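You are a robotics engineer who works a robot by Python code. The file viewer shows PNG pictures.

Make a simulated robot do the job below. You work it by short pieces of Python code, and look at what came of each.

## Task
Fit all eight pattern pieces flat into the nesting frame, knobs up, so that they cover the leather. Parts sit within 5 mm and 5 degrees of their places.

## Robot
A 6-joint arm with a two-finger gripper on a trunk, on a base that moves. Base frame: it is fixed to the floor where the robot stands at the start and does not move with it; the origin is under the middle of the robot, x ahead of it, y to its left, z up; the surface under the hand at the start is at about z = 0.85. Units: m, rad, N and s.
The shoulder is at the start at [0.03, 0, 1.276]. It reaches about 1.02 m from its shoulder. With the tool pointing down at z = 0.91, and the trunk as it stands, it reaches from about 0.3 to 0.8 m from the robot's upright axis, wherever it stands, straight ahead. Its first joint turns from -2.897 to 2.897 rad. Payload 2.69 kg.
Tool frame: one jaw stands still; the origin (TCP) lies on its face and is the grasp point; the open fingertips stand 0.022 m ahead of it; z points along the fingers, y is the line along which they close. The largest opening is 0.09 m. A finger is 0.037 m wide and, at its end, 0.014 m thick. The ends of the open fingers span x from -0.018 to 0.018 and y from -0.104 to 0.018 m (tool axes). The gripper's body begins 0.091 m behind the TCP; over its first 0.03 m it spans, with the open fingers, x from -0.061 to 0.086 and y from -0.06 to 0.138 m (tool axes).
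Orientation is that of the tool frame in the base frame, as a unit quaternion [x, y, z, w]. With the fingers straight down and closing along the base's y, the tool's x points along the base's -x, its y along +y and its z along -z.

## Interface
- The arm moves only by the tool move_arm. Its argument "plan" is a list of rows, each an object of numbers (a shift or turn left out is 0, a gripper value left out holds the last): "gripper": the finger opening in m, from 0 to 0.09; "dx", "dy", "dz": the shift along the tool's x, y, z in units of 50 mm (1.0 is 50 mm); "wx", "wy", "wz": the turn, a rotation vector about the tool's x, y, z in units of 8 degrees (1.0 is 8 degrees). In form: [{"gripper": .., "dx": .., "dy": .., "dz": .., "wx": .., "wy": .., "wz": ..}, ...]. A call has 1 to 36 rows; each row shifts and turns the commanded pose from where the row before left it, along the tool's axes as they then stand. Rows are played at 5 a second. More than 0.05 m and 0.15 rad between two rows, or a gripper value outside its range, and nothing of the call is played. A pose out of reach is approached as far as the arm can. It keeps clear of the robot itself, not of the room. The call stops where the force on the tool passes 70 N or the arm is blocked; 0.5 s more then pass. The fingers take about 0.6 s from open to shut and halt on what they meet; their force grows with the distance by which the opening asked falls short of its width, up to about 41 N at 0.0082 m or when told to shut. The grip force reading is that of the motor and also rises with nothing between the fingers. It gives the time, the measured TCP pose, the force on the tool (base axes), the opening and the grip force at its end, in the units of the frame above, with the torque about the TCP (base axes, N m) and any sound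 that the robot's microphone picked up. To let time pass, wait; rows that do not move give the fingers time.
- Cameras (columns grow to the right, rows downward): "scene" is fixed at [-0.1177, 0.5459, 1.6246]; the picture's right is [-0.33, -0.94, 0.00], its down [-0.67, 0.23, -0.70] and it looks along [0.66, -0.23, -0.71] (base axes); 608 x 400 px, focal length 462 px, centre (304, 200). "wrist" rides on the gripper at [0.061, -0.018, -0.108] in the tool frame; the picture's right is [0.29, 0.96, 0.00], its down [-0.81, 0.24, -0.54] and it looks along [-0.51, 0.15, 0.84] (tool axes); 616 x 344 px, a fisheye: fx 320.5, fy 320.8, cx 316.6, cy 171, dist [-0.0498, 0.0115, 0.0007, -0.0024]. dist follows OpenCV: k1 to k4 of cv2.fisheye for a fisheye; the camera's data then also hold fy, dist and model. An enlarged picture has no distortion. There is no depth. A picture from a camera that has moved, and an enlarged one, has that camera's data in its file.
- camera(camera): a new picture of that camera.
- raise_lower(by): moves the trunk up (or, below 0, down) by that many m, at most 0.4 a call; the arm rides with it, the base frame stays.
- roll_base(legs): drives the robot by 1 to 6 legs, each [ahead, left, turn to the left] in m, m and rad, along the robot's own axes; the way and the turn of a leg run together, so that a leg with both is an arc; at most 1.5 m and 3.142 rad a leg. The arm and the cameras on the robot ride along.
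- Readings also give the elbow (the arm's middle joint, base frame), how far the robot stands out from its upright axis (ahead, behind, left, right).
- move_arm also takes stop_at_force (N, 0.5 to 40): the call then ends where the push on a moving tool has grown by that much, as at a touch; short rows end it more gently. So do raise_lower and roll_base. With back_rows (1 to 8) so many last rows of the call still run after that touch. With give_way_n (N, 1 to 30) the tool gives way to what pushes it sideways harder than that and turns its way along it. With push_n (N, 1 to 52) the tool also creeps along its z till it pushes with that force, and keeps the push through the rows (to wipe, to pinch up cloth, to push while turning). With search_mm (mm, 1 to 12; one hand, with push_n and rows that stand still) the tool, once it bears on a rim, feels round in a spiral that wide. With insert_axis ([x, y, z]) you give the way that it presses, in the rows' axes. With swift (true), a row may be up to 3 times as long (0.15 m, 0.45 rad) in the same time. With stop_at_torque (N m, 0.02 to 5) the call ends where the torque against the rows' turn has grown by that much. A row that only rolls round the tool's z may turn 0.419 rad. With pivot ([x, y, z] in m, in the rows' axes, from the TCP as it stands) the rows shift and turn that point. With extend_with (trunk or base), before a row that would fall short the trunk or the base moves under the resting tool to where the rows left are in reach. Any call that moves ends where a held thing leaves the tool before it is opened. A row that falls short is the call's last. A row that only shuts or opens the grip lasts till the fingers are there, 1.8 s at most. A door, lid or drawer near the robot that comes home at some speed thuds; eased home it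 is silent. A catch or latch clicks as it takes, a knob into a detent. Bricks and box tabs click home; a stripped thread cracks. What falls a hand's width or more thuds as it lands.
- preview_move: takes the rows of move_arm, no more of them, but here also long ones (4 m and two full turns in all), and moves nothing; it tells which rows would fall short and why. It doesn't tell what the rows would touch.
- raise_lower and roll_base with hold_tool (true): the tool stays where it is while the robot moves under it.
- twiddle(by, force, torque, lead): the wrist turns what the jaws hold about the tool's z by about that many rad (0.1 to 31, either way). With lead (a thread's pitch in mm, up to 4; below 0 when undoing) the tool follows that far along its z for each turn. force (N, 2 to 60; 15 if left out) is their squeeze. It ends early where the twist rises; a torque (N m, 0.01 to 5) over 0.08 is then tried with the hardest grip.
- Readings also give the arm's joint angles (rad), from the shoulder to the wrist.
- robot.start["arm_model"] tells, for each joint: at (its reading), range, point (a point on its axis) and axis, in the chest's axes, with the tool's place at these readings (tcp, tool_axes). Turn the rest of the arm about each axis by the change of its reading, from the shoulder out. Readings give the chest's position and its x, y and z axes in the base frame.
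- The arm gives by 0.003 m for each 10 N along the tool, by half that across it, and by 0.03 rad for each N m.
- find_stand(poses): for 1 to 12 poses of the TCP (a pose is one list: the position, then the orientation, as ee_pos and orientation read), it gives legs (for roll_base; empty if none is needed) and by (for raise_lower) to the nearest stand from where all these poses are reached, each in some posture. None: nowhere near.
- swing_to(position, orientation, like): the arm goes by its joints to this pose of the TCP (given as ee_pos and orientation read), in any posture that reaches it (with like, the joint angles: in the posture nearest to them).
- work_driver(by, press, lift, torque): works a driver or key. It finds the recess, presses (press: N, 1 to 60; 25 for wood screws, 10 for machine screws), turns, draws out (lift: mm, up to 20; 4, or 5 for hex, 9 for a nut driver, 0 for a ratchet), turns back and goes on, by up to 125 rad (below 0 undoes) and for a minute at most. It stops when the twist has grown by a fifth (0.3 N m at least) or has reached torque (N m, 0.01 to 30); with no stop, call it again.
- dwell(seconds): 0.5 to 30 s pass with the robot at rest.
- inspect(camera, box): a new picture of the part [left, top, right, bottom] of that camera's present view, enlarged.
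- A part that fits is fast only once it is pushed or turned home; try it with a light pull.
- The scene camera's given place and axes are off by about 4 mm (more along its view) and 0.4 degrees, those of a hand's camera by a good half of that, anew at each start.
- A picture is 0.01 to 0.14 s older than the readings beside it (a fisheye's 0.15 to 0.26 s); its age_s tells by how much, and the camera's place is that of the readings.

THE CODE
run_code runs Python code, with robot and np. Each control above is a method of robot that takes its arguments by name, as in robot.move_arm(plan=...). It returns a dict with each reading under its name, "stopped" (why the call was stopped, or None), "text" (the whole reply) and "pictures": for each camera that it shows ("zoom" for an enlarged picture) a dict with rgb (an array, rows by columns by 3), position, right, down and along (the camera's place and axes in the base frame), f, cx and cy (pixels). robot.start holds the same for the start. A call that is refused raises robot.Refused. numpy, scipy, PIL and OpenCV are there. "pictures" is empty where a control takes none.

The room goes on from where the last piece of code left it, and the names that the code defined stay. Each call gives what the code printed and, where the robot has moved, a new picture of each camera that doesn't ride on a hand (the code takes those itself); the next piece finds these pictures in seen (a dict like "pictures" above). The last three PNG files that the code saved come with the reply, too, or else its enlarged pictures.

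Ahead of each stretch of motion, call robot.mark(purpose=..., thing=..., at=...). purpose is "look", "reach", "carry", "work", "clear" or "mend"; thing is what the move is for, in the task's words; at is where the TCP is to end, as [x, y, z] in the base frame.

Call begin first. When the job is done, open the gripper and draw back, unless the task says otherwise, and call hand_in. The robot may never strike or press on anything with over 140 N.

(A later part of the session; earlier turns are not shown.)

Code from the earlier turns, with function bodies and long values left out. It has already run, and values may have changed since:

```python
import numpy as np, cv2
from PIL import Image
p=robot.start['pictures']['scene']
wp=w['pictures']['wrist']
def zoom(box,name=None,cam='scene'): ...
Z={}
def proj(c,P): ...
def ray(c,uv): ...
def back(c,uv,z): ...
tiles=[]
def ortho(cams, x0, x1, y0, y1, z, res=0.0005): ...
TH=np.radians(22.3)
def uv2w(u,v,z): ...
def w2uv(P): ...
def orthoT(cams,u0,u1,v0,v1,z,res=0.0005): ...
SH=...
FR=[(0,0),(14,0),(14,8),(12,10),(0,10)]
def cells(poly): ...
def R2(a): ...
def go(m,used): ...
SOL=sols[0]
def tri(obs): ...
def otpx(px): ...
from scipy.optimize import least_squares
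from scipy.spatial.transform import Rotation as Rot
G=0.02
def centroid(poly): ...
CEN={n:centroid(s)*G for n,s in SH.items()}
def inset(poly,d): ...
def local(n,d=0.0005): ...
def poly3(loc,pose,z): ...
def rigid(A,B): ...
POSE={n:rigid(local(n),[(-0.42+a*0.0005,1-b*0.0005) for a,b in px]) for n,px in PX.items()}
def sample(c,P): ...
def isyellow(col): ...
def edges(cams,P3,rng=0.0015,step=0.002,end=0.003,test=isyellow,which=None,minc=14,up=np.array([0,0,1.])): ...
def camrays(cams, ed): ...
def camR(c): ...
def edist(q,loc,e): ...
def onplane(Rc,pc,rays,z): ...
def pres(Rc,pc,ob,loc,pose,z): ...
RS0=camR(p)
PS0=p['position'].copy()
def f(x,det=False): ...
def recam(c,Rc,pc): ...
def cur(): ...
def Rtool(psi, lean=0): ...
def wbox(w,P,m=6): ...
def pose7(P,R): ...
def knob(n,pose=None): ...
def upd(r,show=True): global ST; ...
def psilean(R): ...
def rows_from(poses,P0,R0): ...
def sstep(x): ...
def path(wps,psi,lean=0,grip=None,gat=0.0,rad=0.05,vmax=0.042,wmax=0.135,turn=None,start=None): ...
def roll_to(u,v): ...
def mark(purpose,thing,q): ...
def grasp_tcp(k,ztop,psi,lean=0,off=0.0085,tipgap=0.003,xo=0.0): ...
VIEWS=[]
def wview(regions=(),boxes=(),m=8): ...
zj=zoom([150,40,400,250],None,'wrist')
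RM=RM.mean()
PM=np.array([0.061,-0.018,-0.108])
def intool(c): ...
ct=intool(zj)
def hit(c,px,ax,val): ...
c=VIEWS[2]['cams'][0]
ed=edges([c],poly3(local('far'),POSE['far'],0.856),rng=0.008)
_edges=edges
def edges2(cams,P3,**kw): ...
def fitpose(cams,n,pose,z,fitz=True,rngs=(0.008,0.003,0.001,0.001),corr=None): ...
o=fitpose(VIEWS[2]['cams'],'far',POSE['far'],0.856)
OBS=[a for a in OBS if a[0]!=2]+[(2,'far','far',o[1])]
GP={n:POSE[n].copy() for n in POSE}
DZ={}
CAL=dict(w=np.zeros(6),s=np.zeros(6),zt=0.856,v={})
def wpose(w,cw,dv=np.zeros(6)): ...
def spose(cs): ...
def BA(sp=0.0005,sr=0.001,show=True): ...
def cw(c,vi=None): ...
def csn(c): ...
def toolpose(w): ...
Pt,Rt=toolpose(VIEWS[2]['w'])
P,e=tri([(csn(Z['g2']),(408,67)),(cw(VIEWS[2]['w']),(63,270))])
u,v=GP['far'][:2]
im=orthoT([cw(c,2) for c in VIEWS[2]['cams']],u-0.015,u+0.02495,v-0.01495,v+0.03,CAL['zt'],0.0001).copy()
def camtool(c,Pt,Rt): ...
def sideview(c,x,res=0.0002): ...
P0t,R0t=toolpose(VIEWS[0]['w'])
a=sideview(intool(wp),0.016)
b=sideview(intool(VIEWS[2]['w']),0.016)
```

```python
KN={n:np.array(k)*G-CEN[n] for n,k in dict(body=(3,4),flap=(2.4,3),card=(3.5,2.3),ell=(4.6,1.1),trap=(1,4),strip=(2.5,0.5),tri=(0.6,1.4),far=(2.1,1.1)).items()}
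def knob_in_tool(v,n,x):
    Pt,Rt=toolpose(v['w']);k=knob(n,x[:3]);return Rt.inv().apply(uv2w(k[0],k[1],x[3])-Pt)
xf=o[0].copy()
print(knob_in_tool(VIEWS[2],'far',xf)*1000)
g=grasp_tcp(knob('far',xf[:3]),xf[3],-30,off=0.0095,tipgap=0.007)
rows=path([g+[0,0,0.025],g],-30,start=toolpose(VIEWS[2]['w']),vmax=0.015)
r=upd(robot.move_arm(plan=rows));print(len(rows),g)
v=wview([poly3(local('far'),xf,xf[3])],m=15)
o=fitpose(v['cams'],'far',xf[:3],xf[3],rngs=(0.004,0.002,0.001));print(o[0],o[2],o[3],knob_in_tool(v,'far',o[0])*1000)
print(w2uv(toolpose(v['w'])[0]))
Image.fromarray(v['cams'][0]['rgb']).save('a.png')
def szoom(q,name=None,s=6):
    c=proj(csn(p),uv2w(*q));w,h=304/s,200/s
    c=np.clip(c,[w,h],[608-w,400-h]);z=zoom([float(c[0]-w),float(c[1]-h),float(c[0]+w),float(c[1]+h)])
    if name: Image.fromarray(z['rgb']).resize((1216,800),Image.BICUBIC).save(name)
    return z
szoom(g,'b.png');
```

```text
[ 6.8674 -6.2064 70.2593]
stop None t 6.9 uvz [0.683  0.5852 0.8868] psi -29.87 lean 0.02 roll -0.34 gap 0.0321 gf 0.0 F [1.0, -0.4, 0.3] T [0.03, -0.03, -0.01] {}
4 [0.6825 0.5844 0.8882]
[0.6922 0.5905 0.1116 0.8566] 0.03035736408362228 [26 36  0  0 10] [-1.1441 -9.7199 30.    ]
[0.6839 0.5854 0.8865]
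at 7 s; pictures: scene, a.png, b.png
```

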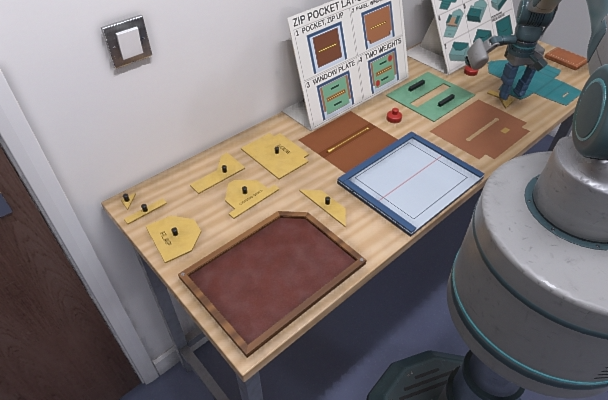

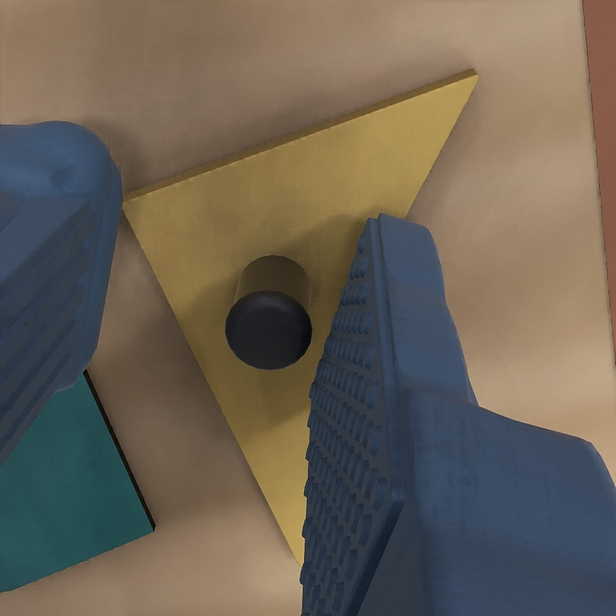

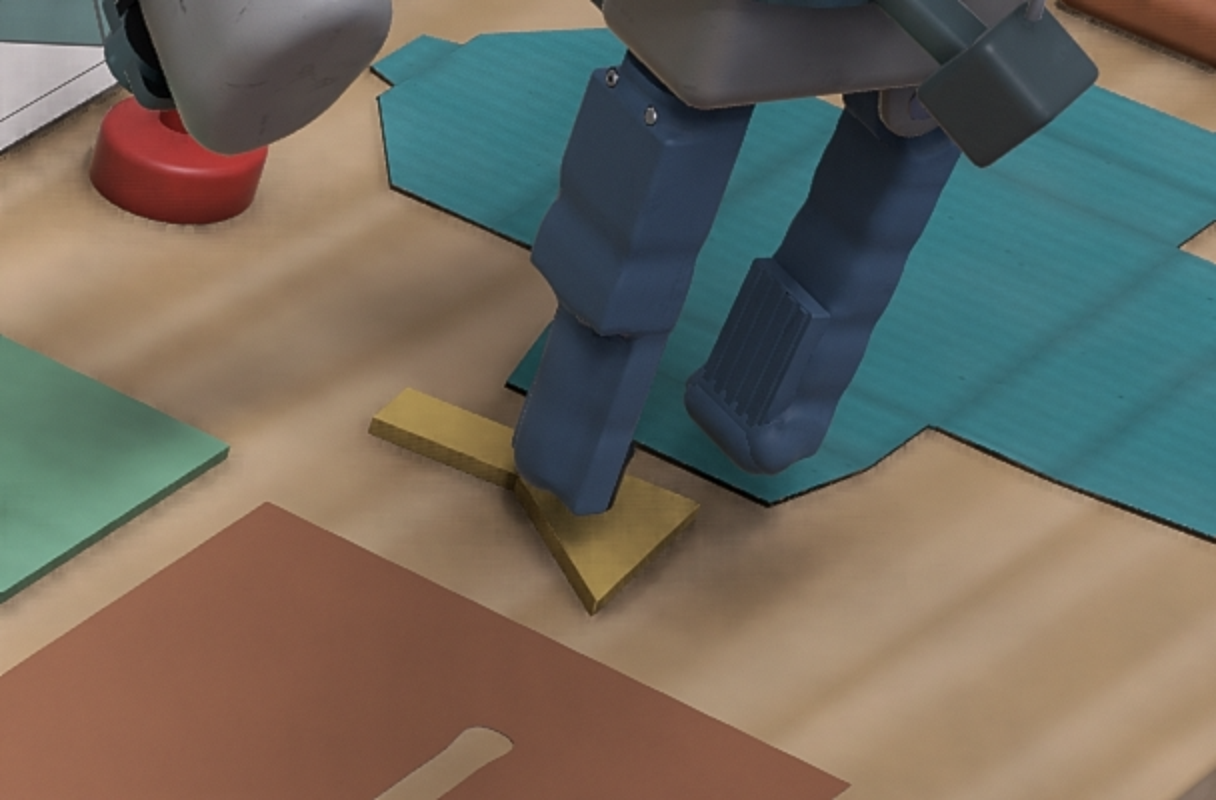

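```python
def mm(dx=0,dy=0,dz=0,wx=0,wy=0,wz=0,g=None):
    d=dict(dx=float(dx)/50,dy=float(dy)/50,dz=float(dz)/50,wx=float(wx)/8,wy=float(wy)/8,wz=float(wz)/8)
    if g is not None: d['gripper']=float(g)
    return d
OBS.append((len(VIEWS)-1,'far','far',o[1]));xf=o[0].copy()
rows=[mm(-0.5,-1.5,2.5),mm(-0.4,-1.2,2),mm(0,-0.5,1.2)]+[mm(dz=0.7)]*8
r=upd(robot.move_arm(plan=rows,stop_at_force=2));print(r['text'])
v=wview([poly3(local('far'),xf,xf[3])],m=15)
o=fitpose(v['cams'],'far',xf[:3],xf[3],rngs=(0.004,0.002,0.001));print(o[0],o[2],o[3],knob_in_tool(v,'far',o[0])*1000)
print(w2uv(toolpose(v['w'])[0]))
Image.fromarray(v['cams'][0]['rgb']).save('a.png');szoom(g,'b.png');
```

```text
stop stopped in row 11: the force on the tool changed by as much as was asked; the commanded pose now lies on the row's line, as far along as the tool got t 9.7 uvz [0.6866 0.5854 0.8764] psi -29.87 lean 0.02 roll -0.34 gap 0.0321 gf 0.1 F [0.0, -0.1, -0.7] T [0.01, 0.01, -0.03] {}
t: 9.7
ee_pos: [0.8022, -0.4131, 0.8764]
orientation: [0.066, 0.998, -0.003, 0.0]
ft_force: [0.0, -0.1, -0.7]
wrist_torque: [0.01, 0.01, -0.03]
finger_gap: 0.0321
gripper_force: 0.1
joint angles: [0.565, 1.29, 0.0, 1.047, -0.005, 0.799, -0.426]
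elbow: [0.5481, -0.2495, 1.3519]
joints allow a turn about the tool's z of: [3.316, -2.443]
trunk travel left (down, up): [-0.344, 0.196]
robot x, y, heading: [0.1768, -0.0408, -0.004]
stands out: [0.712, 0.27, 0.27, 0.439]
chest position: [0.1826, -0.0389, 1.2748]
chest axes: [[1.0, 0.0018, -0.0037], [-0.0018, 1.0, 0.0021], [0.0037, -0.0021, 1.0]]
stopped in row 11: the force on the tool changed by as much as was asked; the commanded pose now lies on the row's line, as far along as the tool got
[0.6915 0.5906 0.1202 0.8565] 0.02286284953870828 [26 33  0  0 10] [ 0.5375 -8.5874 20.0773]
[0.6852 0.5864 0.8765]
at 10 s; pictures: scene, a.png, b.png
```

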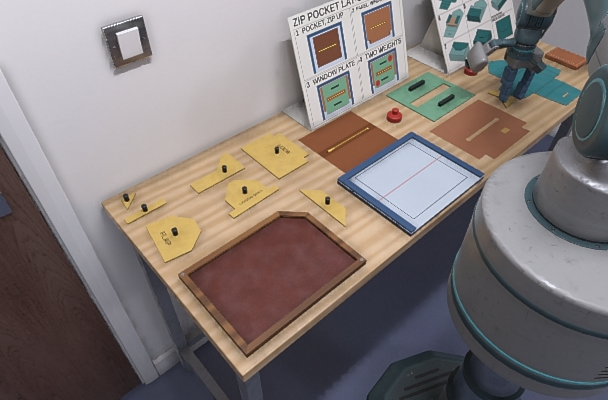

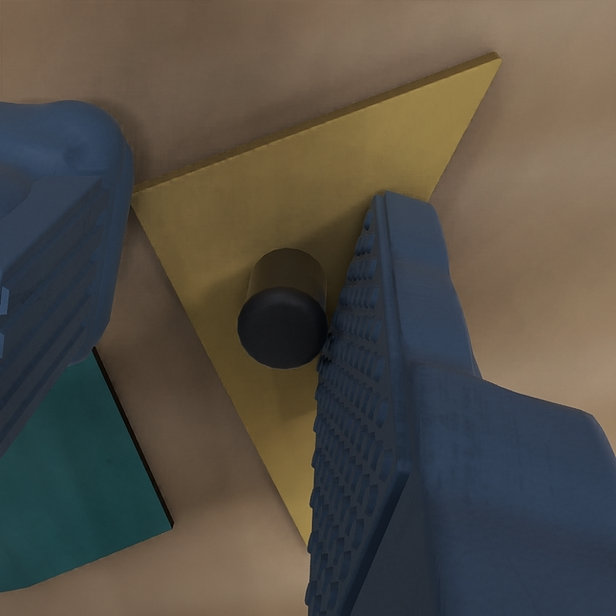

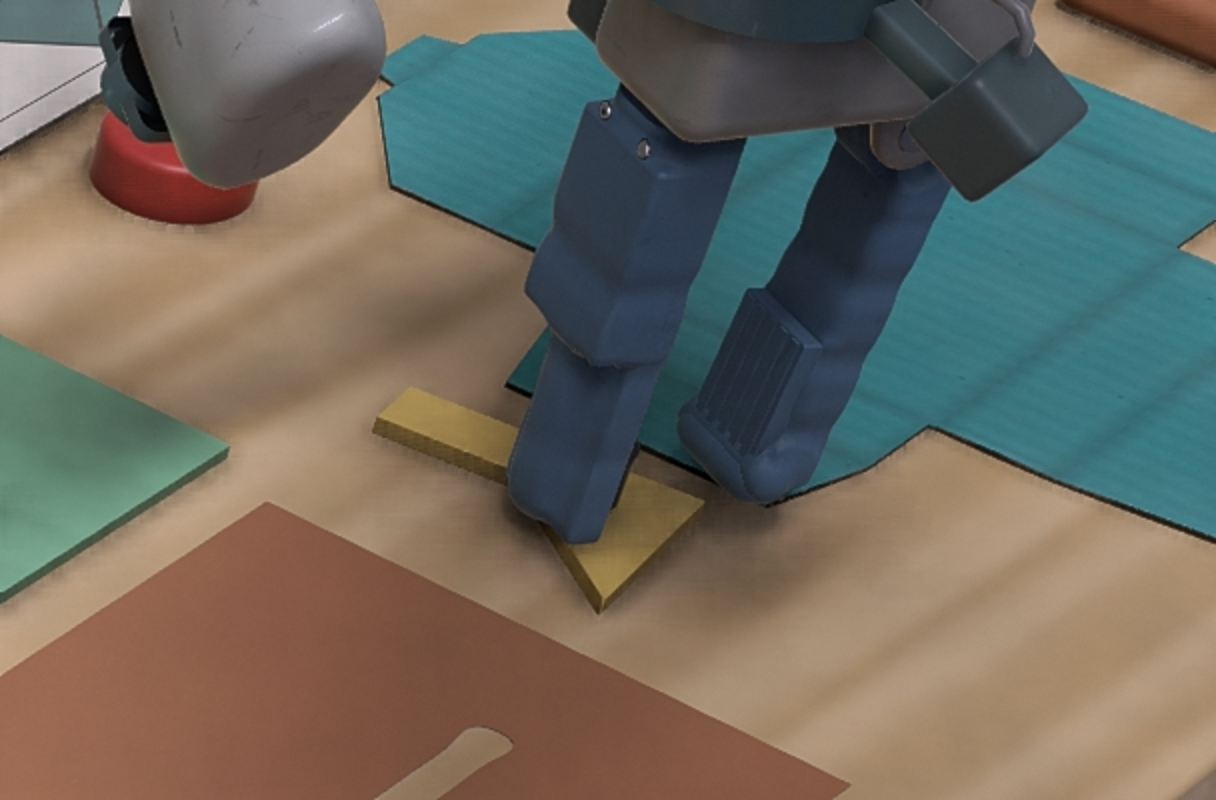

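```python
def fit6(cams,n,Rp,tp,rngs=(0.004,0.002,0.001,0.001),tiltw=3.0):
    """6-dof pose (Rp,tp) of the top face, in the axes that cams are given in"""
    Rc,pc=camR(cams[0]),cams[0]['position'];loc=local(n);L3=np.c_[loc,np.zeros(len(loc))];R0=Rp;t0=np.array(tp);x=np.zeros(6)
    def get(x): return R0*Rot.from_rotvec(x[3:]),t0+R0.apply(x[:3])
    for it,rg in enumerate(rngs):
        R,t=get(x);ed=edges2(cams,R.apply(L3)+t,rng=rg,up=R.apply([0,0,1.]))
        if len(ed)<15: return None
        ob=camrays(cams,ed)
        def f(y):
            R,t=get(y);q=onplane(R.inv().as_matrix()@Rc,R.inv().apply(pc-t),ob[0],0)
            return np.r_[edist(q,loc,ob[1])*1000,y[2:5]*([1e3,1e3,1e3] if it==0 else [20,tiltw,tiltw])]
        s=least_squares(f,x,loss='soft_l1',f_scale=0.07,x_scale=0.001);x=s.x
    r=s.fun[:-3];ok=abs(r)<0.3
    return (*get(x),np.std(r[ok]),np.bincount(ob[1][ok],minlength=len(loc)))
def flat(pose,z): return Rot.from_euler('z',TH-np.pi/2+pose[2]),uv2w(pose[0],pose[1],z)
def totool(v,R,t): Pt,Rt=toolpose(v['w']);return Rt.inv()*R,Rt.inv().apply(t-Pt)
def describe(n,h):
    R,t=h[:2];nz=R.apply([0,0,1.]);ex=R.apply([1.,0,0])
    print(n,'knob',((t+R.apply(np.r_[KN[n],0]))*1000).round(2),'tilt',np.degrees(nz[:2]).round(2),'yaw',np.degrees(np.arctan2(ex[1],ex[0])).round(2),'rms',round(h[2],3),h[3])
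H=fit6([intool(c) for c in v['cams']],'far',*totool(v,*flat(o[0],o[0][3])));describe('far',H);xf=o[0].copy()
r=upd(robot.move_arm(plan=[mm(g=0.018),mm(g=0.007),mm()]))
v=wview([poly3(local('far'),xf,xf[3])],m=15)
H=fit6([intool(c) for c in v['cams']],'far',*H[:2]);describe('far',H)
Image.fromarray(v['cams'][0]['rgb']).save('a.png');szoom(g,'b.png');
```

```text
far knob [ 0.53 -8.6  20.  ] tilt [ 0.05 -0.72] yaw -126.98 rms 0.023 [26 33  0  0 10]
stop None t 10.8 uvz [0.6855 0.5853 0.8778] psi -29.87 lean -0.11 roll -0.12 gap 0.0116 gf 22.4 F [-1.1, -0.4, 3.0] T [0.08, -0.01, 0.03] {}
far knob [-0.59 -7.35 19.36] tilt [-0.03 -0.11] yaw -127.29 rms 0.014 [17 16  0  0  9]
at 11 s; pictures: scene, a.png, b.png
```

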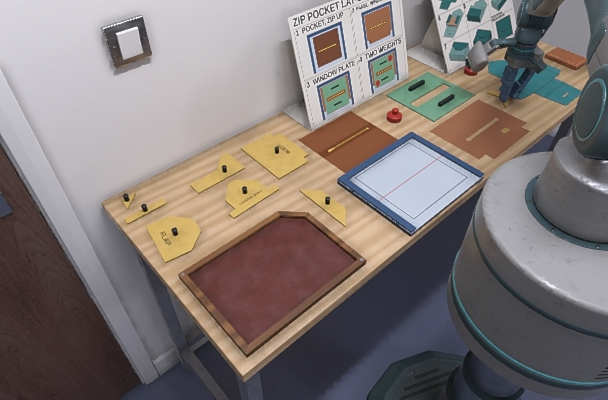

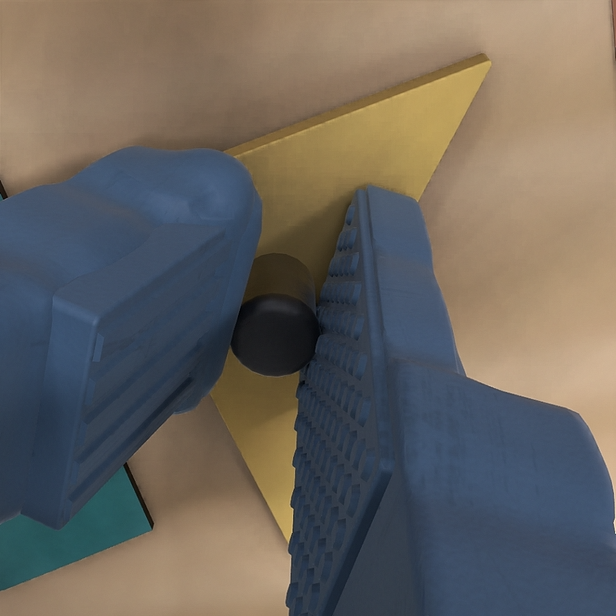

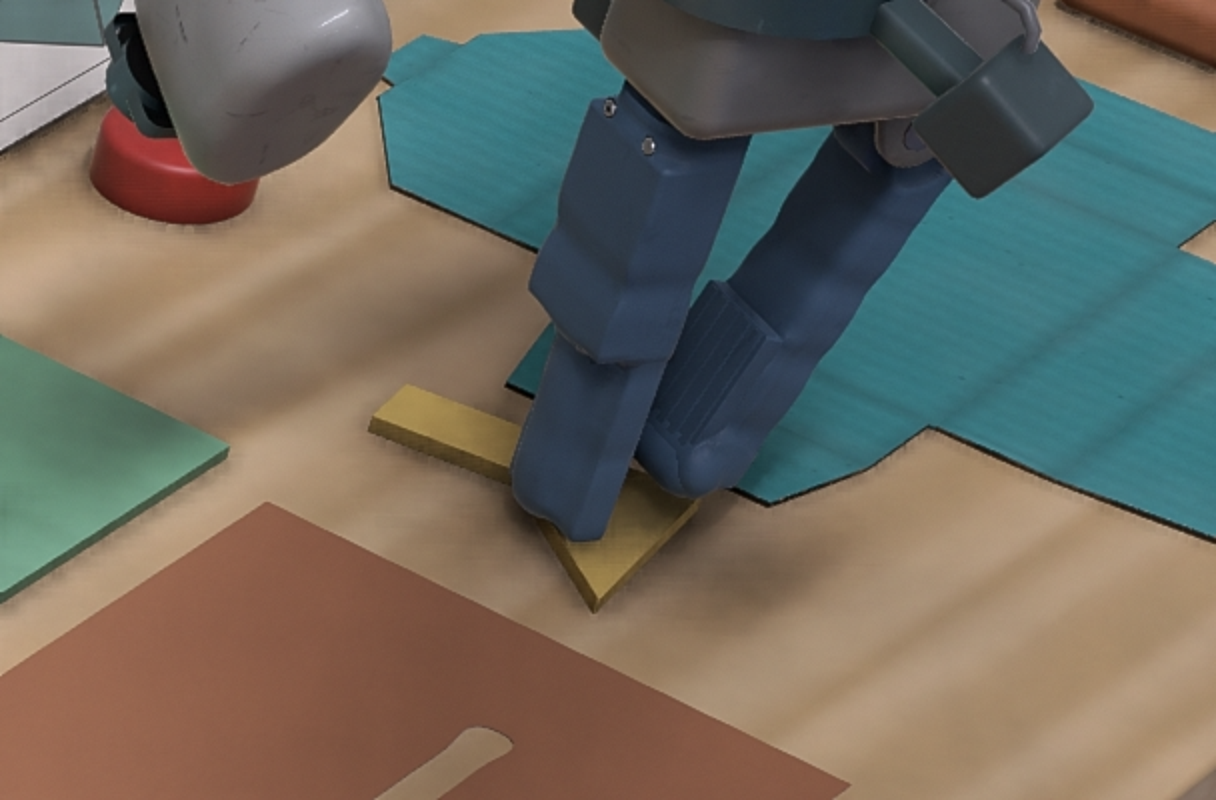

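```python
FP=np.array([-0.3605,0.4565,0.005])  # frame origin guess, refined below
def target(n,FP=None,bias=(0,0)):
    FP=globals()['FP'] if FP is None else FP
    r_,i,j=SOL[n];c=R2(r_*np.pi/2)@CEN[n]+np.array([i,j])*G+np.array(bias)*0.001
    return np.r_[FP[:2]+R2(FP[2])@c,FP[2]+r_*np.pi/2]
gt=grasp_tcp(knob('far',target('far')),0.8615,-36,off=0.0073,tipgap=-0.002)
mark('carry','pattern piece at the far right',gt)
q=w2uv(cur()[0])
r=upd(robot.move_arm(plan=path([q+[0,0,0.025],q+[-0.015,-0.003,0.045]],-30,vmax=0.02)))
def hview(n,H,extra=()):
    rr=robot.camera(camera='wrist');w=rr['pictures']['wrist']
    b=wbox(intool(w),H[0].apply(np.c_[local(n),np.zeros(len(SH[n]))])+H[1],10)
    bs=[b]
    if b[2]-b[0]>230:
        m=(b[0]+b[2])/2;bs=[[b[0],b[1],m,b[3]],[m,b[1],b[2],b[3]]]
    return wview(extra,bs)
v=hview('far',H)
H=fit6([intool(c) for c in v['cams']],'far',*H[:2]);describe('far',H)
Image.fromarray(v['cams'][0]['rgb']).save('a.png');szoom(w2uv(cur()[0]),'b.png');
```

```text
stop None t 12.1 uvz [0.6704 0.5816 0.9222] psi -29.87 lean -0.21 roll -0.24 gap 0.0113 gf 21.6 F [0.4, -0.2, 0.4] T [0.02, 0.04, 0.0] {}
far knob [-0.59 -7.11 19.55] tilt [0.98 0.88] yaw -127.1 rms 0.054 [14 17  0  0  9]
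at 12 s; pictures: scene, a.png, b.png
```

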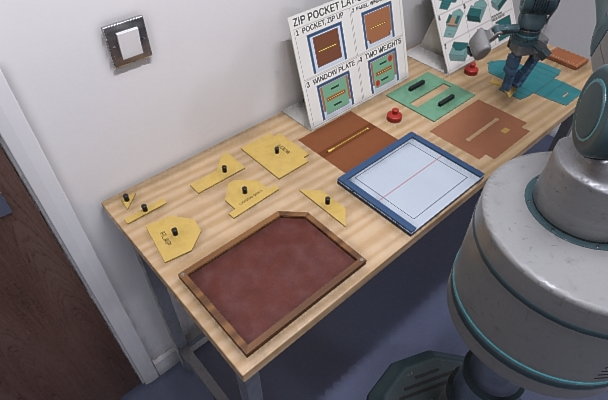

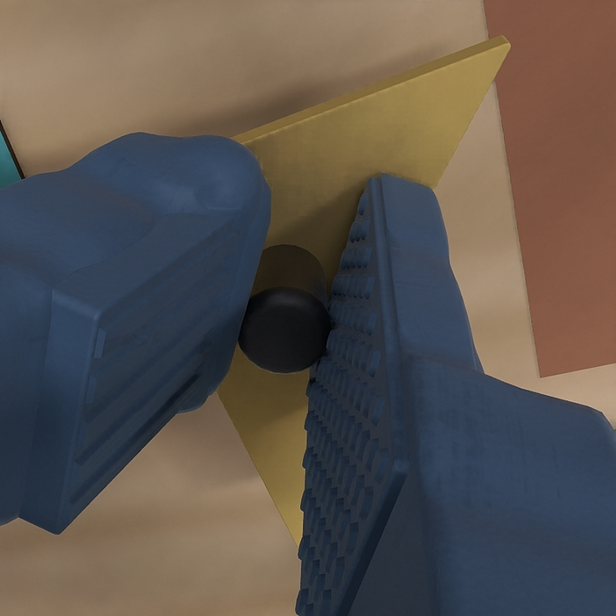

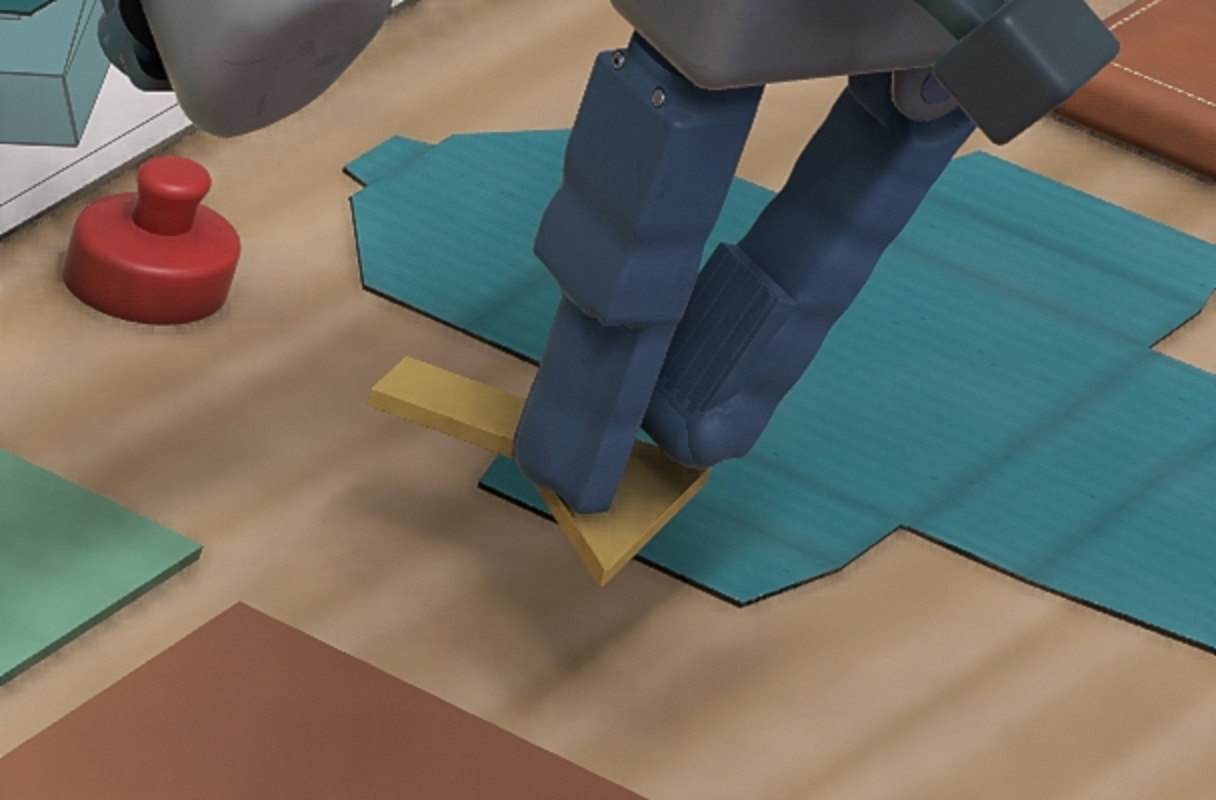

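```python
print(gt)
rows=path([[0.58,0.565,0.965],[gt[0]+0.24,gt[1]+0.003,0.95]],-36.3,rad=0.08)
print(len(rows),robot.preview_move(plan=rows)['text'])
r=upd(robot.move_arm(plan=rows))
assert r['stopped'] is None and r['finger_gap']>0.009
r=roll_to(-0.136,0.148)
v=hview('far',H)
H=fit6([intool(c) for c in v['cams']],'far',*H[:2]);describe('far',H)
Image.fromarray(v['w']['rgb']).save('a.png');szoom(w2uv(cur()[0])-[0,0,0.05],'b.png',3);
```

```text
[-0.1045  0.4841  0.8815]
17 every row is in reach
stop None t 16.7 uvz [0.1375 0.4871 0.9502] psi -36.44 lean 0.44 roll 0.17 gap 0.0113 gf 22.0 F [-0.6, 0.2, 0.0] T [0.01, 0.0, -0.01] {}
stop None t 18.6 uvz [-0.1029  0.4878  0.9496] psi -36.66 lean 0.18 roll 0.37 gap 0.0113 gf 21.7 F [-0.1, -0.7, 0.2] T [-0.02, 0.0, -0.02] {}
far knob [-0.57 -7.26 19.53] tilt [0.3  1.03] yaw -127.07 rms 0.026 [16 15  0  0  9]
at 19 s; pictures: scene, a.png, b.png
```

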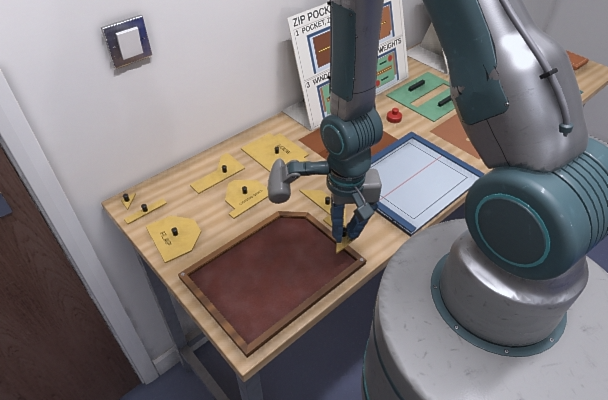

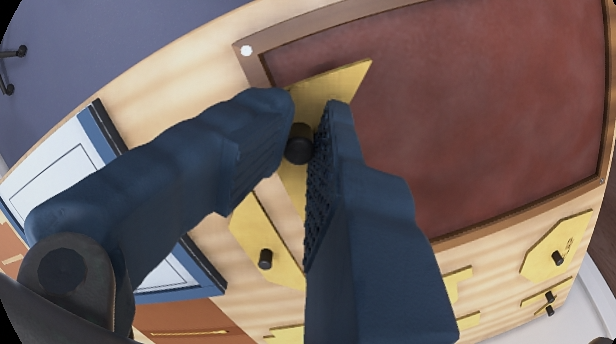

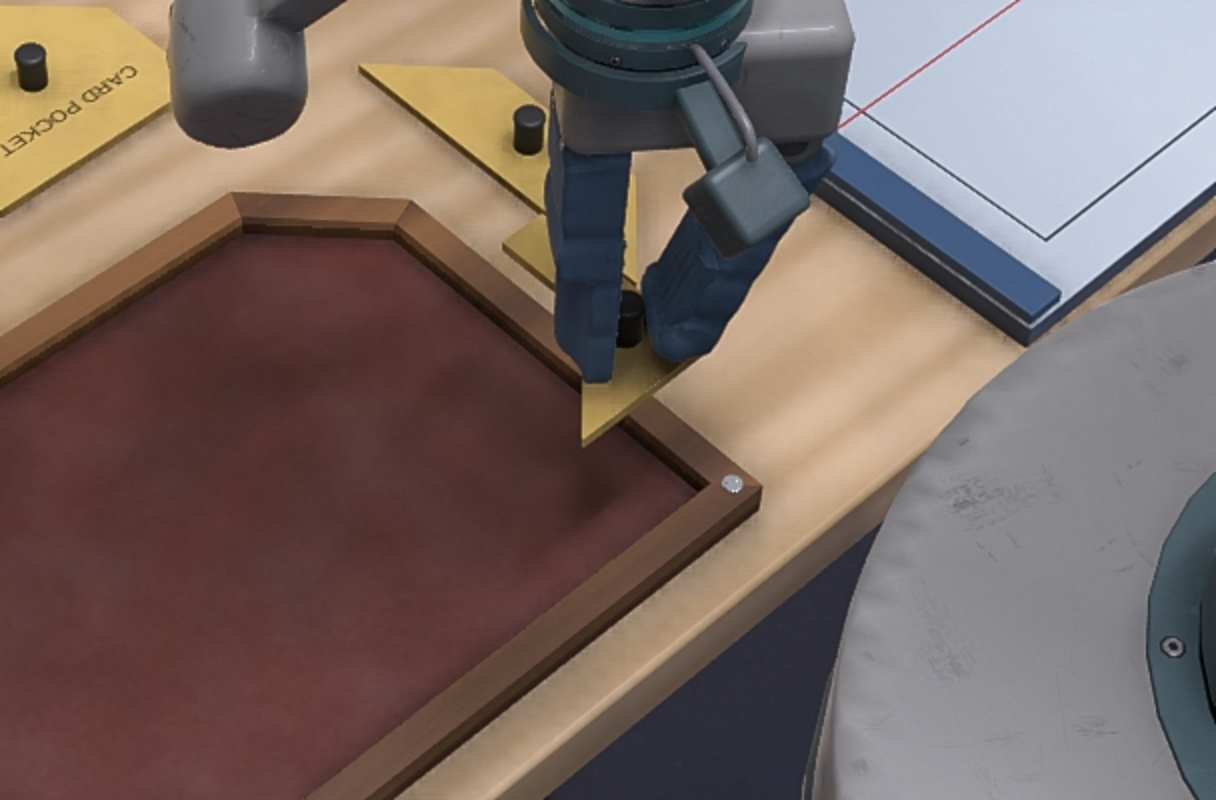

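```python
FRL=np.array(FR)*G
FM=dict(c=0.0004,ch=0.002,wo=0.015,zl=-0.0075,zc=-0.002)   # heights relative to the frame's top
def flines(FM): return {'L':(FM['c'],FM['zl']),'C':(FM['c'],FM['zc']),'T':(FM['c']+FM['ch'],0.0),'O':(FM['wo'],0.0)}
def isleather(c): return (c[0]>1.2*c[1])&(c[2]>0.83*c[1])&(c[0]>25)
def iswood(c): return (c[0]>1.2*c[1])&(c[2]<0.9*c[1])&(c[0]>20)
def frame_obs(cams,FP,zf,rg,kinds='LO'):
    pc=(w2uv(cams[0]['position']));cl=(pc[:2]-FP[:2])@R2(FP[2]);h=pc[2]-zf;FL=flines(FM);out=[]
    for e in range(5):
        dc=edist(cl[None],FRL,np.array([e]))[0]   # camera's outward offset from this wall
        app={k:dc+(d-dc)*h/(h-z) for k,(d,z) in FL.items()}
        first=min('LCT',key=lambda k:app[k]);todo=[]
        if 'L' in kinds: todo.append((first,isleather,rg))
        if 'O' in kinds: todo.append(('O',iswood,rg))
        if 'C' in kinds and first=='L' and app['C']-app['L']>0.0015: todo.append(('C',iswood,0.0006))
        if 'T' in kinds and first!='T' and app['T']-app['C']>0.0015: todo.append(('T',iswood,0.0006))
        for k,test,r_ in todo:
            d,z=FL[k];ed=edges2(cams,poly3(inset(FRL,-d),FP,zf+z),rng=r_,step=0.003,end=0.006,test=test,which=[e],minc=9)
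            if len(ed)>3: out.append((k,e,camrays(cams,ed)))
    return out
def fres(Rc,pc,obs,FP,zf,FM):
    FL=flines(FM);IN={k:inset(FRL,-d) for k,(d,z) in FL.items()}
    return [pres(Rc,pc,ob,IN[k],FP,zf+FL[k][1])*1000 for k,e,ob in obs]
def fitframe(cams,FP,zf,rngs=(0.005,0.002,0.001),fitz=True,show=True):
    x=np.r_[FP,zf];Rc,pc=camR(cams[0]),cams[0]['position']
    for it,rg in enumerate(rngs):
        obs=frame_obs(cams,x[:3],x[3],rg,'LOCT' if it==len(rngs)-1 else 'LO')
        s=least_squares(lambda y:np.r_[np.concatenate(fres(Rc,pc,obs,y[:3],y[3],FM)),(y[3]-zf)*(30 if fitz else 1e5)],x,loss='soft_l1',f_scale=0.1,x_scale=0.001);x=s.x
    if show: print(x,' '.join('%s%d:%.2f(%d)'%(k,e,np.median(r),len(r)) for (k,e,ob),r in zip(obs,fres(Rc,pc,obs,x[:3],x[3],FM))))
    return x,obs
TS=[csn(c) for c in tiles]
xs,fos=fitframe(TS,FP,CAL['zt']+0.009,fitz=False)
v=wview([],[[225,5,345,100],[330,0,480,70],[520,0,616,110],[520,100,616,215],[425,180,545,260],[515,205,600,290],[225,190,310,295]]);VF=len(VIEWS)-1
WS=[cw(c) for c in v['cams']]
xw,fow=fitframe(WS,xs[:3],xs[3])
Image.fromarray(orthoT(WS,-0.40,0.05,0.42,0.85,xw[3],0.0004)).save('a.png')
```

```text
[-0.3632  0.4571  0.0045  0.8651] C0:0.73(89) O0:-0.37(99) L1:0.11(49) O1:-0.19(56) C1:0.03(49) T1:-0.15(50) L2:0.03(14) O2:-0.09(18) C2:-0.04(14) T2:-0.04(15) L3:0.06(76) O3:-0.08(83) C3:0.06(76) T3:-0.03(77) C4:0.52(52) O4:-0.14(72) T4:-0.13(64)
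[-0.36    0.4565  0.002   0.8657] C0:-0.08(56) O0:0.08(99) L1:-0.72(7) O1:-0.42(6) T1:-0.34(6) L3:-0.04(67) O3:0.05(71) C3:-0.03(67) T3:0.08(67) L4:-0.07(62) O4:0.08(72) C4:-0.06(62) T4:0.05(64)
at 19 s; pictures: a.png
```

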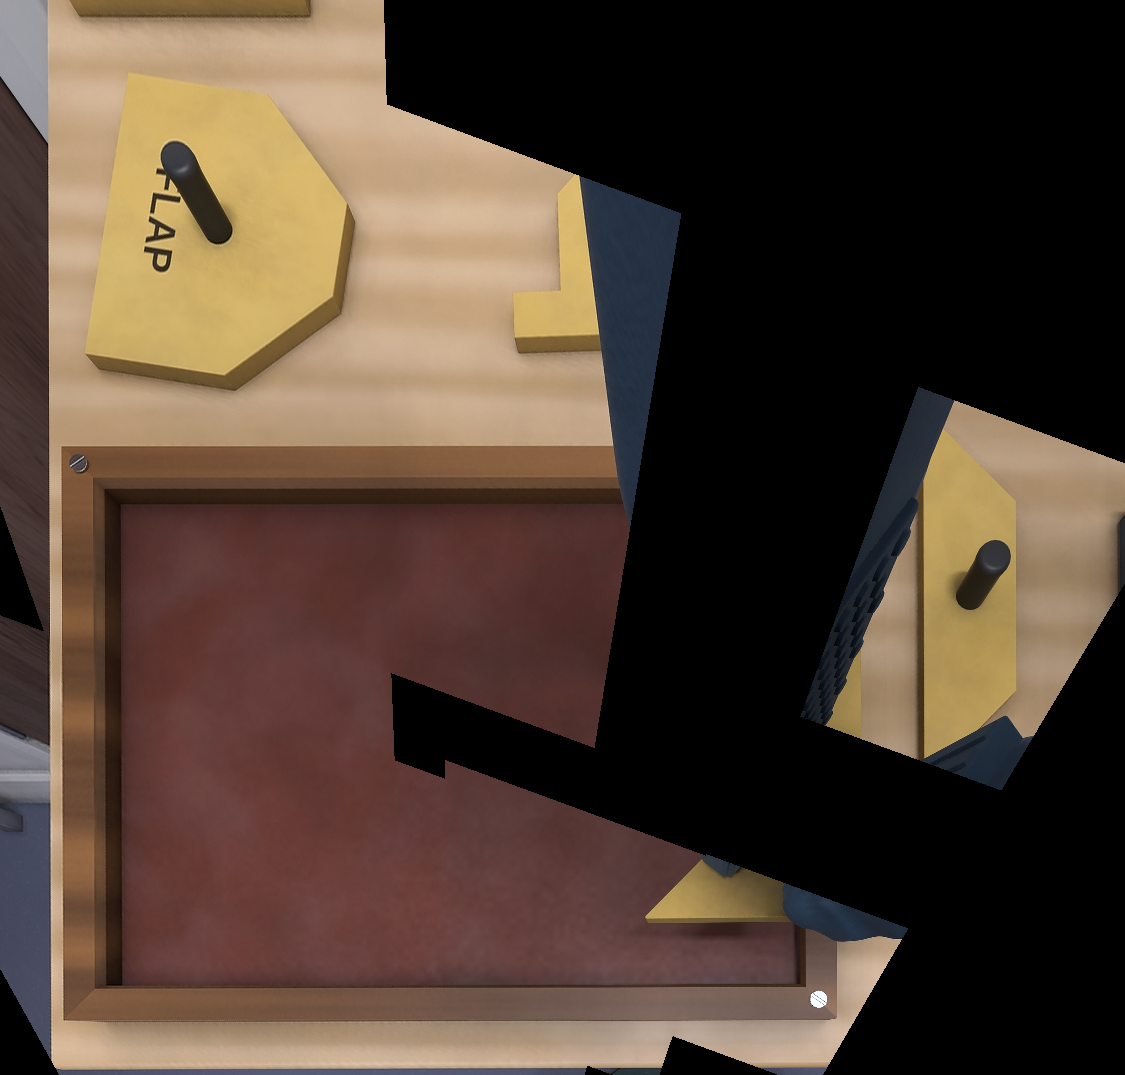

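```python
for n in ['flap','trap']:
    o=fitpose(WS,n,GP[n],CAL['zt']);print(n,o[0],o[2],o[3]);OBS.append((VF,n,n,o[1]))
FOBS=[('s',fos),(VF,fow)];FP=xs[:3].copy();CAL['zf']=xs[3]
def BA(sp=0.001,sr=0.002,show=True):
    global FP
    keys=sorted({a[1] for a in OBS});vs=sorted({a[0] for a in OBS+FOBS if a[0]!='s'});fk=list(FM)
    x0=np.r_[CAL['w'],CAL['s'],CAL['zt'],FP,CAL['zf'],[FM[k] for k in fk],np.concatenate([GP[k] for k in keys]),np.concatenate([CAL['v'].get(v,np.zeros(6)) for v in vs])]
    o=22+3*len(keys);LOC={n:local(n) for n in SH}
    def rob(r): return np.sign(r)*np.sqrt(np.log1p(r*r))
    def f(x):
        r=[x[:3]/0.002,x[3:6]/0.004,x[6:9]/[0.004,0.004,0.008],x[9:12]/0.007,(x[17:22]-[0.0005,0.002,0.015,-0.0075,-0.002])/0.003]
        C={'s':spose(x[6:12])}
        for i,v in enumerate(vs):
            dv=x[o+6*i:o+6*i+6];C[v]=wpose(VIEWS[v]['w'],x[:6],dv);r+=[dv[:3]/sp,dv[3:]/sr]
        for v,k,n,ob in OBS:
            j=22+3*keys.index(k);d=np.linalg.norm(C[v][1]-uv2w(x[j],x[j+1],x[12]))
            r.append(rob(pres(*C[v],ob,LOC[n],x[j:j+3],x[12]+DZ.get(k,0))/(0.0001+0.0003*d)))
        for v,obs in FOBS:
            r.append(rob(np.concatenate(fres(*C[v],obs,x[13:16],x[16],dict(zip(fk,x[17:22]))))/(0.35 if v=='s' else 0.2)))
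        return np.concatenate(r)
    s=least_squares(f,x0,x_scale=0.001,max_nfev=40);x=s.x
    sd=np.sqrt(np.diag(np.linalg.pinv(s.jac.T@s.jac)))
    CAL.update(w=x[:6],s=x[6:12],zt=x[12],zf=x[16],v={v:x[o+6*i:o+6*i+6] for i,v in enumerate(vs)});FP=x[13:16];FM.update(zip(fk,x[17:22]))
    for i,k in enumerate(keys): GP[k]=x[22+3*i:25+3*i]
    if show:
        print('w',x[:6]*1000,sd[:6]*1000);print('s',x[6:12]*1000,sd[6:12]*1000);print('zt',x[12],sd[12],'rms',np.std(s.fun),'FP',x[13:17],'FM',x[17:22]*1000,sd[17:22]*1000)
        for v in vs: print(v,(CAL['v'][v]*1000).round(2))
BA()
for it in range(2):
    TS=[csn(c) for c in tiles];WS=[cw(c,VF) for c in VIEWS[VF]['cams']]
    xs,fos=fitframe(TS,FP,CAL['zf'],rngs=(0.001,));xw,fow=fitframe(WS,FP,CAL['zf'],rngs=(0.001,))
    FOBS=[('s',fos),(VF,fow)]
    if it==0: BA()
```

```text
flap [-0.3254  0.774  -0.1548  0.8567] 0.07946454007822967 [26 25 16 25 26 56]
trap [-0.0083  0.6217  0.003   0.8554] 0.059544449245730956 [ 9 36 19 56]
w [ 1.5583 -0.7912  0.6392  0.234  -2.7725  1.0721] [1.6941 1.7217 1.8784 1.0694 1.3054 1.4443]
s [ 3.7406 -2.7662 -9.6083 -4.3487  1.5909 -1.1723] [2.0339 1.7998 1.9493 0.2145 0.9503 0.9528]
zt 0.8561718439705279 0.0019083899642623502 rms 0.37204351180977224 FP [-0.3623  0.4527  0.006   0.8655] FM [ 0.7986  1.4786 14.8487 -8.0599 -2.5428] [0.0286 0.0302 0.0299 0.0296 0.0277]
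0 [-0.58  0.61  0.84  0.87  1.06  1.74]
1 [ 1.48 -0.99 -2.73 -0.62  0.2   0.91]
2 [-2.21  0.58  2.78 -0.35 -1.22 -1.01]
3 [-0.68  0.15 -0.55  0.19 -0.59  0.37]
8 [ 2.36 -0.52 -0.21 -0.04 -0.06 -1.74]
[-0.3623  0.4528  0.006   0.8654] C0:0.17(89) O0:-0.13(99) L1:0.07(49) O1:-0.03(56) C1:-0.02(49) T1:-0.01(50) L2:0.06(15) O2:0.01(18) C2:0.02(15) T2:0.04(15) L3:-0.01(76) O3:-0.00(82) C3:-0.01(76) T3:0.02(77) C4:-0.02(34) O4:0.02(72)
[-0.3618  0.4523  0.0059  0.8658] C0:-0.64(61) O0:0.12(99) L1:-1.34(7) O1:-0.61(6) T1:-0.57(6) L3:0.04(67) O3:-0.02(70) C3:0.03(67) T3:0.02(67) L4:0.01(63) O4:-0.03(72) C4:0.01(63) T4:-0.01(64)
w [ 1.8241 -0.8522  0.7855  0.4043 -2.3475  0.991 ] [1.6941 1.7217 1.8784 1.0695 1.3054 1.4451]
s [  4.3295  -3.4938 -10.4167  -5.1759   0.9157  -1.3031] [2.0354 1.8001 1.9491 0.2153 0.9518 0.9542]
zt 0.8560418344008248 0.0019083965521170477 rms 0.3757129219204253 FP [-0.3626  0.4526  0.0059  0.8655] FM [ 0.9039  1.4721 14.9538 -8.0701 -2.5487] [0.0306 0.0336 0.0289 0.0315 0.0295]
0 [-0.68  0.55  0.96  0.57  0.95  1.81]
1 [ 1.48 -1.09 -2.59 -1.02  0.01  1.03]
2 [-2.04  0.52  2.7  -0.32 -1.11 -0.97]
3 [-0.49  0.08 -0.65  0.2  -0.5   0.4 ]
8 [ 2.17 -0.25 -0.25  0.66  0.16 -2.03]
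[-0.3625  0.4527  0.0062  0.8652] C0:0.14(89) O0:-0.15(99) L1:0.07(49) O1:-0.00(56) C1:-0.01(49) T1:0.01(50) L2:0.02(15) O2:-0.03(18) C2:-0.02(15) T2:-0.00(15) L3:-0.02(76) O3:0.01(83) C3:-0.01(76) T3:0.02(77) C4:-0.02(38) O4:0.02(72)
[-0.3624  0.4525  0.0059  0.8656] C0:-0.68(60) O0:0.13(99) L1:-0.92(6) O1:-0.22(6) T1:-0.21(6) L3:0.03(67) O3:-0.03(71) C3:0.03(66) T3:0.02(67) L4:-0.00(63) O4:-0.01(72) C4:0.01(63) T4:-0.01(64)
at 19 s; pictures: none, as the robot has not moved
```

```python
def overlay(c,FP,zf,extra=()):
    im=(255*(c['rgb']/255.)**0.6).astype(np.uint8);im=cv2.resize(im,None,fx=2,fy=2,interpolation=cv2.INTER_CUBIC)
    L=[(poly3(inset(FRL,-d),FP,zf+z),col) for (k,(d,z)),col in zip(flines(FM).items(),[(255,0,0),(0,255,0),(0,255,255),(255,255,255)])]+[(P,(255,0,255)) for P in extra]
    for P,col in L:
        for a,b in zip(P,np.roll(P,-1,0)):
            S=np.linspace(a,b,int(np.linalg.norm(a-b)/0.003));S=S[(S-c['position'])@c['along']>0.01]
            for q in proj(c,S)*2-0.5:
                if abs(q).max()<5000: cv2.circle(im,(int(round(q[0])),int(round(q[1]))),1,col,-1)
    return im
Image.fromarray(overlay(WS[0],FP,CAL['zf'])).save('a.png')
```

```text
at 19 s; pictures: a.png
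```

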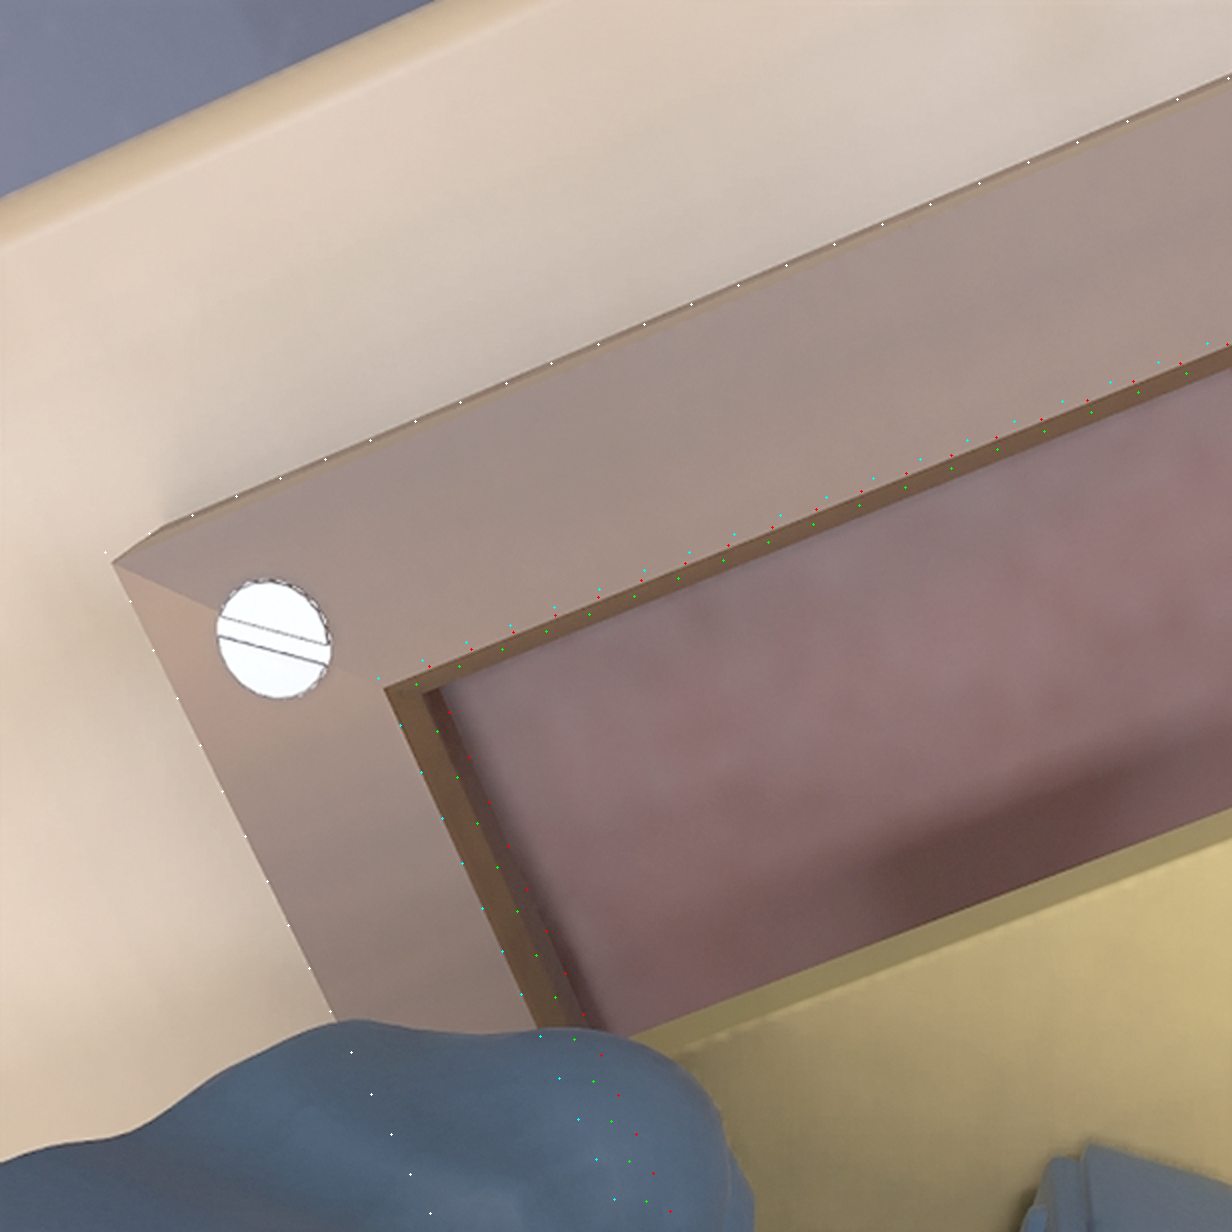

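```python
def notyellow(c): return (not isyellow(c)) and c[0]>c[2]+4
def frame_obs(cams,FP,zf,rg,kinds='LO'):
    pc=(w2uv(cams[0]['position']));cl=(pc[:2]-FP[:2])@R2(FP[2]);h=pc[2]-zf;FL=flines(FM);out=[];close=h<0.4
    for e in range(5):
        dc=edist(cl[None],FRL,np.array([e]))[0]
        app={k:dc+(d-dc)*h/(h-z) for k,(d,z) in list(FL.items())+[('B',(FM['wo'],-0.0135))]}
        first=min('LCT',key=lambda k:app[k]);todo=[]
        if first!='L' or app['C']-app['L']>0.002: todo.append((first,isleather,rg))
        if app['B']<app['O'] : todo.append(('O',notyellow,rg))
        elif app['B']-app['O']>0.004 and rg<=0.001: todo.append(('O',notyellow,rg))
        elif app['B']-app['O']<0.0015 and rg>0.002: todo.append(('O',notyellow,rg))
        if 'C' in kinds and first=='L' and app['C']-app['L']>(0.0007 if close else 0.0015): todo.append(('C',notyellow,0.0005))
        if 'T' in kinds and first!='T' and app['T']-app['C']>(0.0009 if close else 0.0015): todo.append(('T',notyellow,0.0005))
        for k,test,r_ in todo:
            d,z=FL[k];ed=edges2(cams,poly3(inset(FRL,-d),FP,zf+z),rng=r_,step=0.003,end=0.005,test=test,which=[e],minc=9)
            if len(ed)>3: out.append((k,e,camrays(cams,ed)))
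    return out
FOBS=[('s',fos),(VF,[a for a in fow if (a[0],a[1]) not in [('O',0),('L',1)]])];BA(show=False)
for it in range(2):
    TS=[csn(c) for c in tiles];WS=[cw(c,VF) for c in VIEWS[VF]['cams']]
    xs,fos=fitframe(TS,FP,CAL['zf'],rngs=(0.001,));xw,fow=fitframe(WS,FP,CAL['zf'],rngs=(0.001,))
    FOBS=[('s',fos),(VF,fow)]
    if it==0: BA()
```

```text
[-0.3621  0.4529  0.0058  0.8655] C0:0.10(90) O0:-0.05(99) L1:0.03(50) O1:-0.02(56) C1:-0.05(50) T1:-0.00(51) L2:0.07(15) O2:0.03(19) C2:0.01(15) T2:0.03(16) L3:-0.02(77) O3:0.02(83) C3:-0.03(77) T3:0.03(77) C4:-0.07(38)
[-0.3622  0.4529  0.006   0.8655] C0:-0.05(64) T0:-0.03(91) O1:0.02(9) C1:-0.06(6) T1:0.02(6) L3:-0.00(67) O3:0.01(71) C3:0.01(67) T3:0.00(67) L4:-0.00(63) O4:-0.01(73) C4:0.01(63) T4:-0.01(63)
w [ 1.3884 -0.7492  0.5541  0.1707 -2.9944  1.0377] [1.6941 1.7217 1.8784 1.0694 1.3047 1.4445]
s [ 3.229  -2.3324 -9.1685 -3.9012  2.1179 -1.1927] [2.0352 1.7995 1.9491 0.2075 0.9516 0.9533]
zt 0.8562336363530081 0.0019084354707748028 rms 0.3066698529304765 FP [-0.3622  0.4528  0.0061  0.8655] FM [ 0.7848  1.382  14.7156 -8.1536 -2.6332] [0.0273 0.0249 0.0305 0.027  0.0252]
0 [-0.48  0.64  0.69  1.09  1.09  1.71]
1 [ 1.53 -0.93 -2.81 -0.37  0.32  0.86]
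2 [-2.36  0.63  2.86 -0.39 -1.32 -1.05]
3 [-0.84  0.21 -0.47  0.17 -0.68  0.34]
8 [ 2.48 -0.71 -0.16 -0.47 -0.08 -1.6 ]
[-0.3622  0.4528  0.0059  0.8656] C0:0.09(90) O0:-0.05(99) L1:0.03(50) O1:-0.02(56) C1:-0.05(50) T1:-0.00(51) L2:0.06(15) O2:0.03(19) C2:0.01(15) T2:0.03(16) L3:-0.02(77) O3:0.02(83) C3:-0.03(77) T3:0.03(77) C4:-0.05(39)
[-0.3622  0.4528  0.0062  0.8655] C0:-0.06(62) T0:-0.03(91) O1:0.05(9) C1:-0.04(6) T1:0.05(6) L3:-0.01(67) O3:0.00(71) C3:0.01(67) T3:-0.01(67) L4:0.00(63) O4:-0.00(73) C4:0.01(63) T4:-0.01(63)
at 19 s; pictures: none, as the robot has not moved
```

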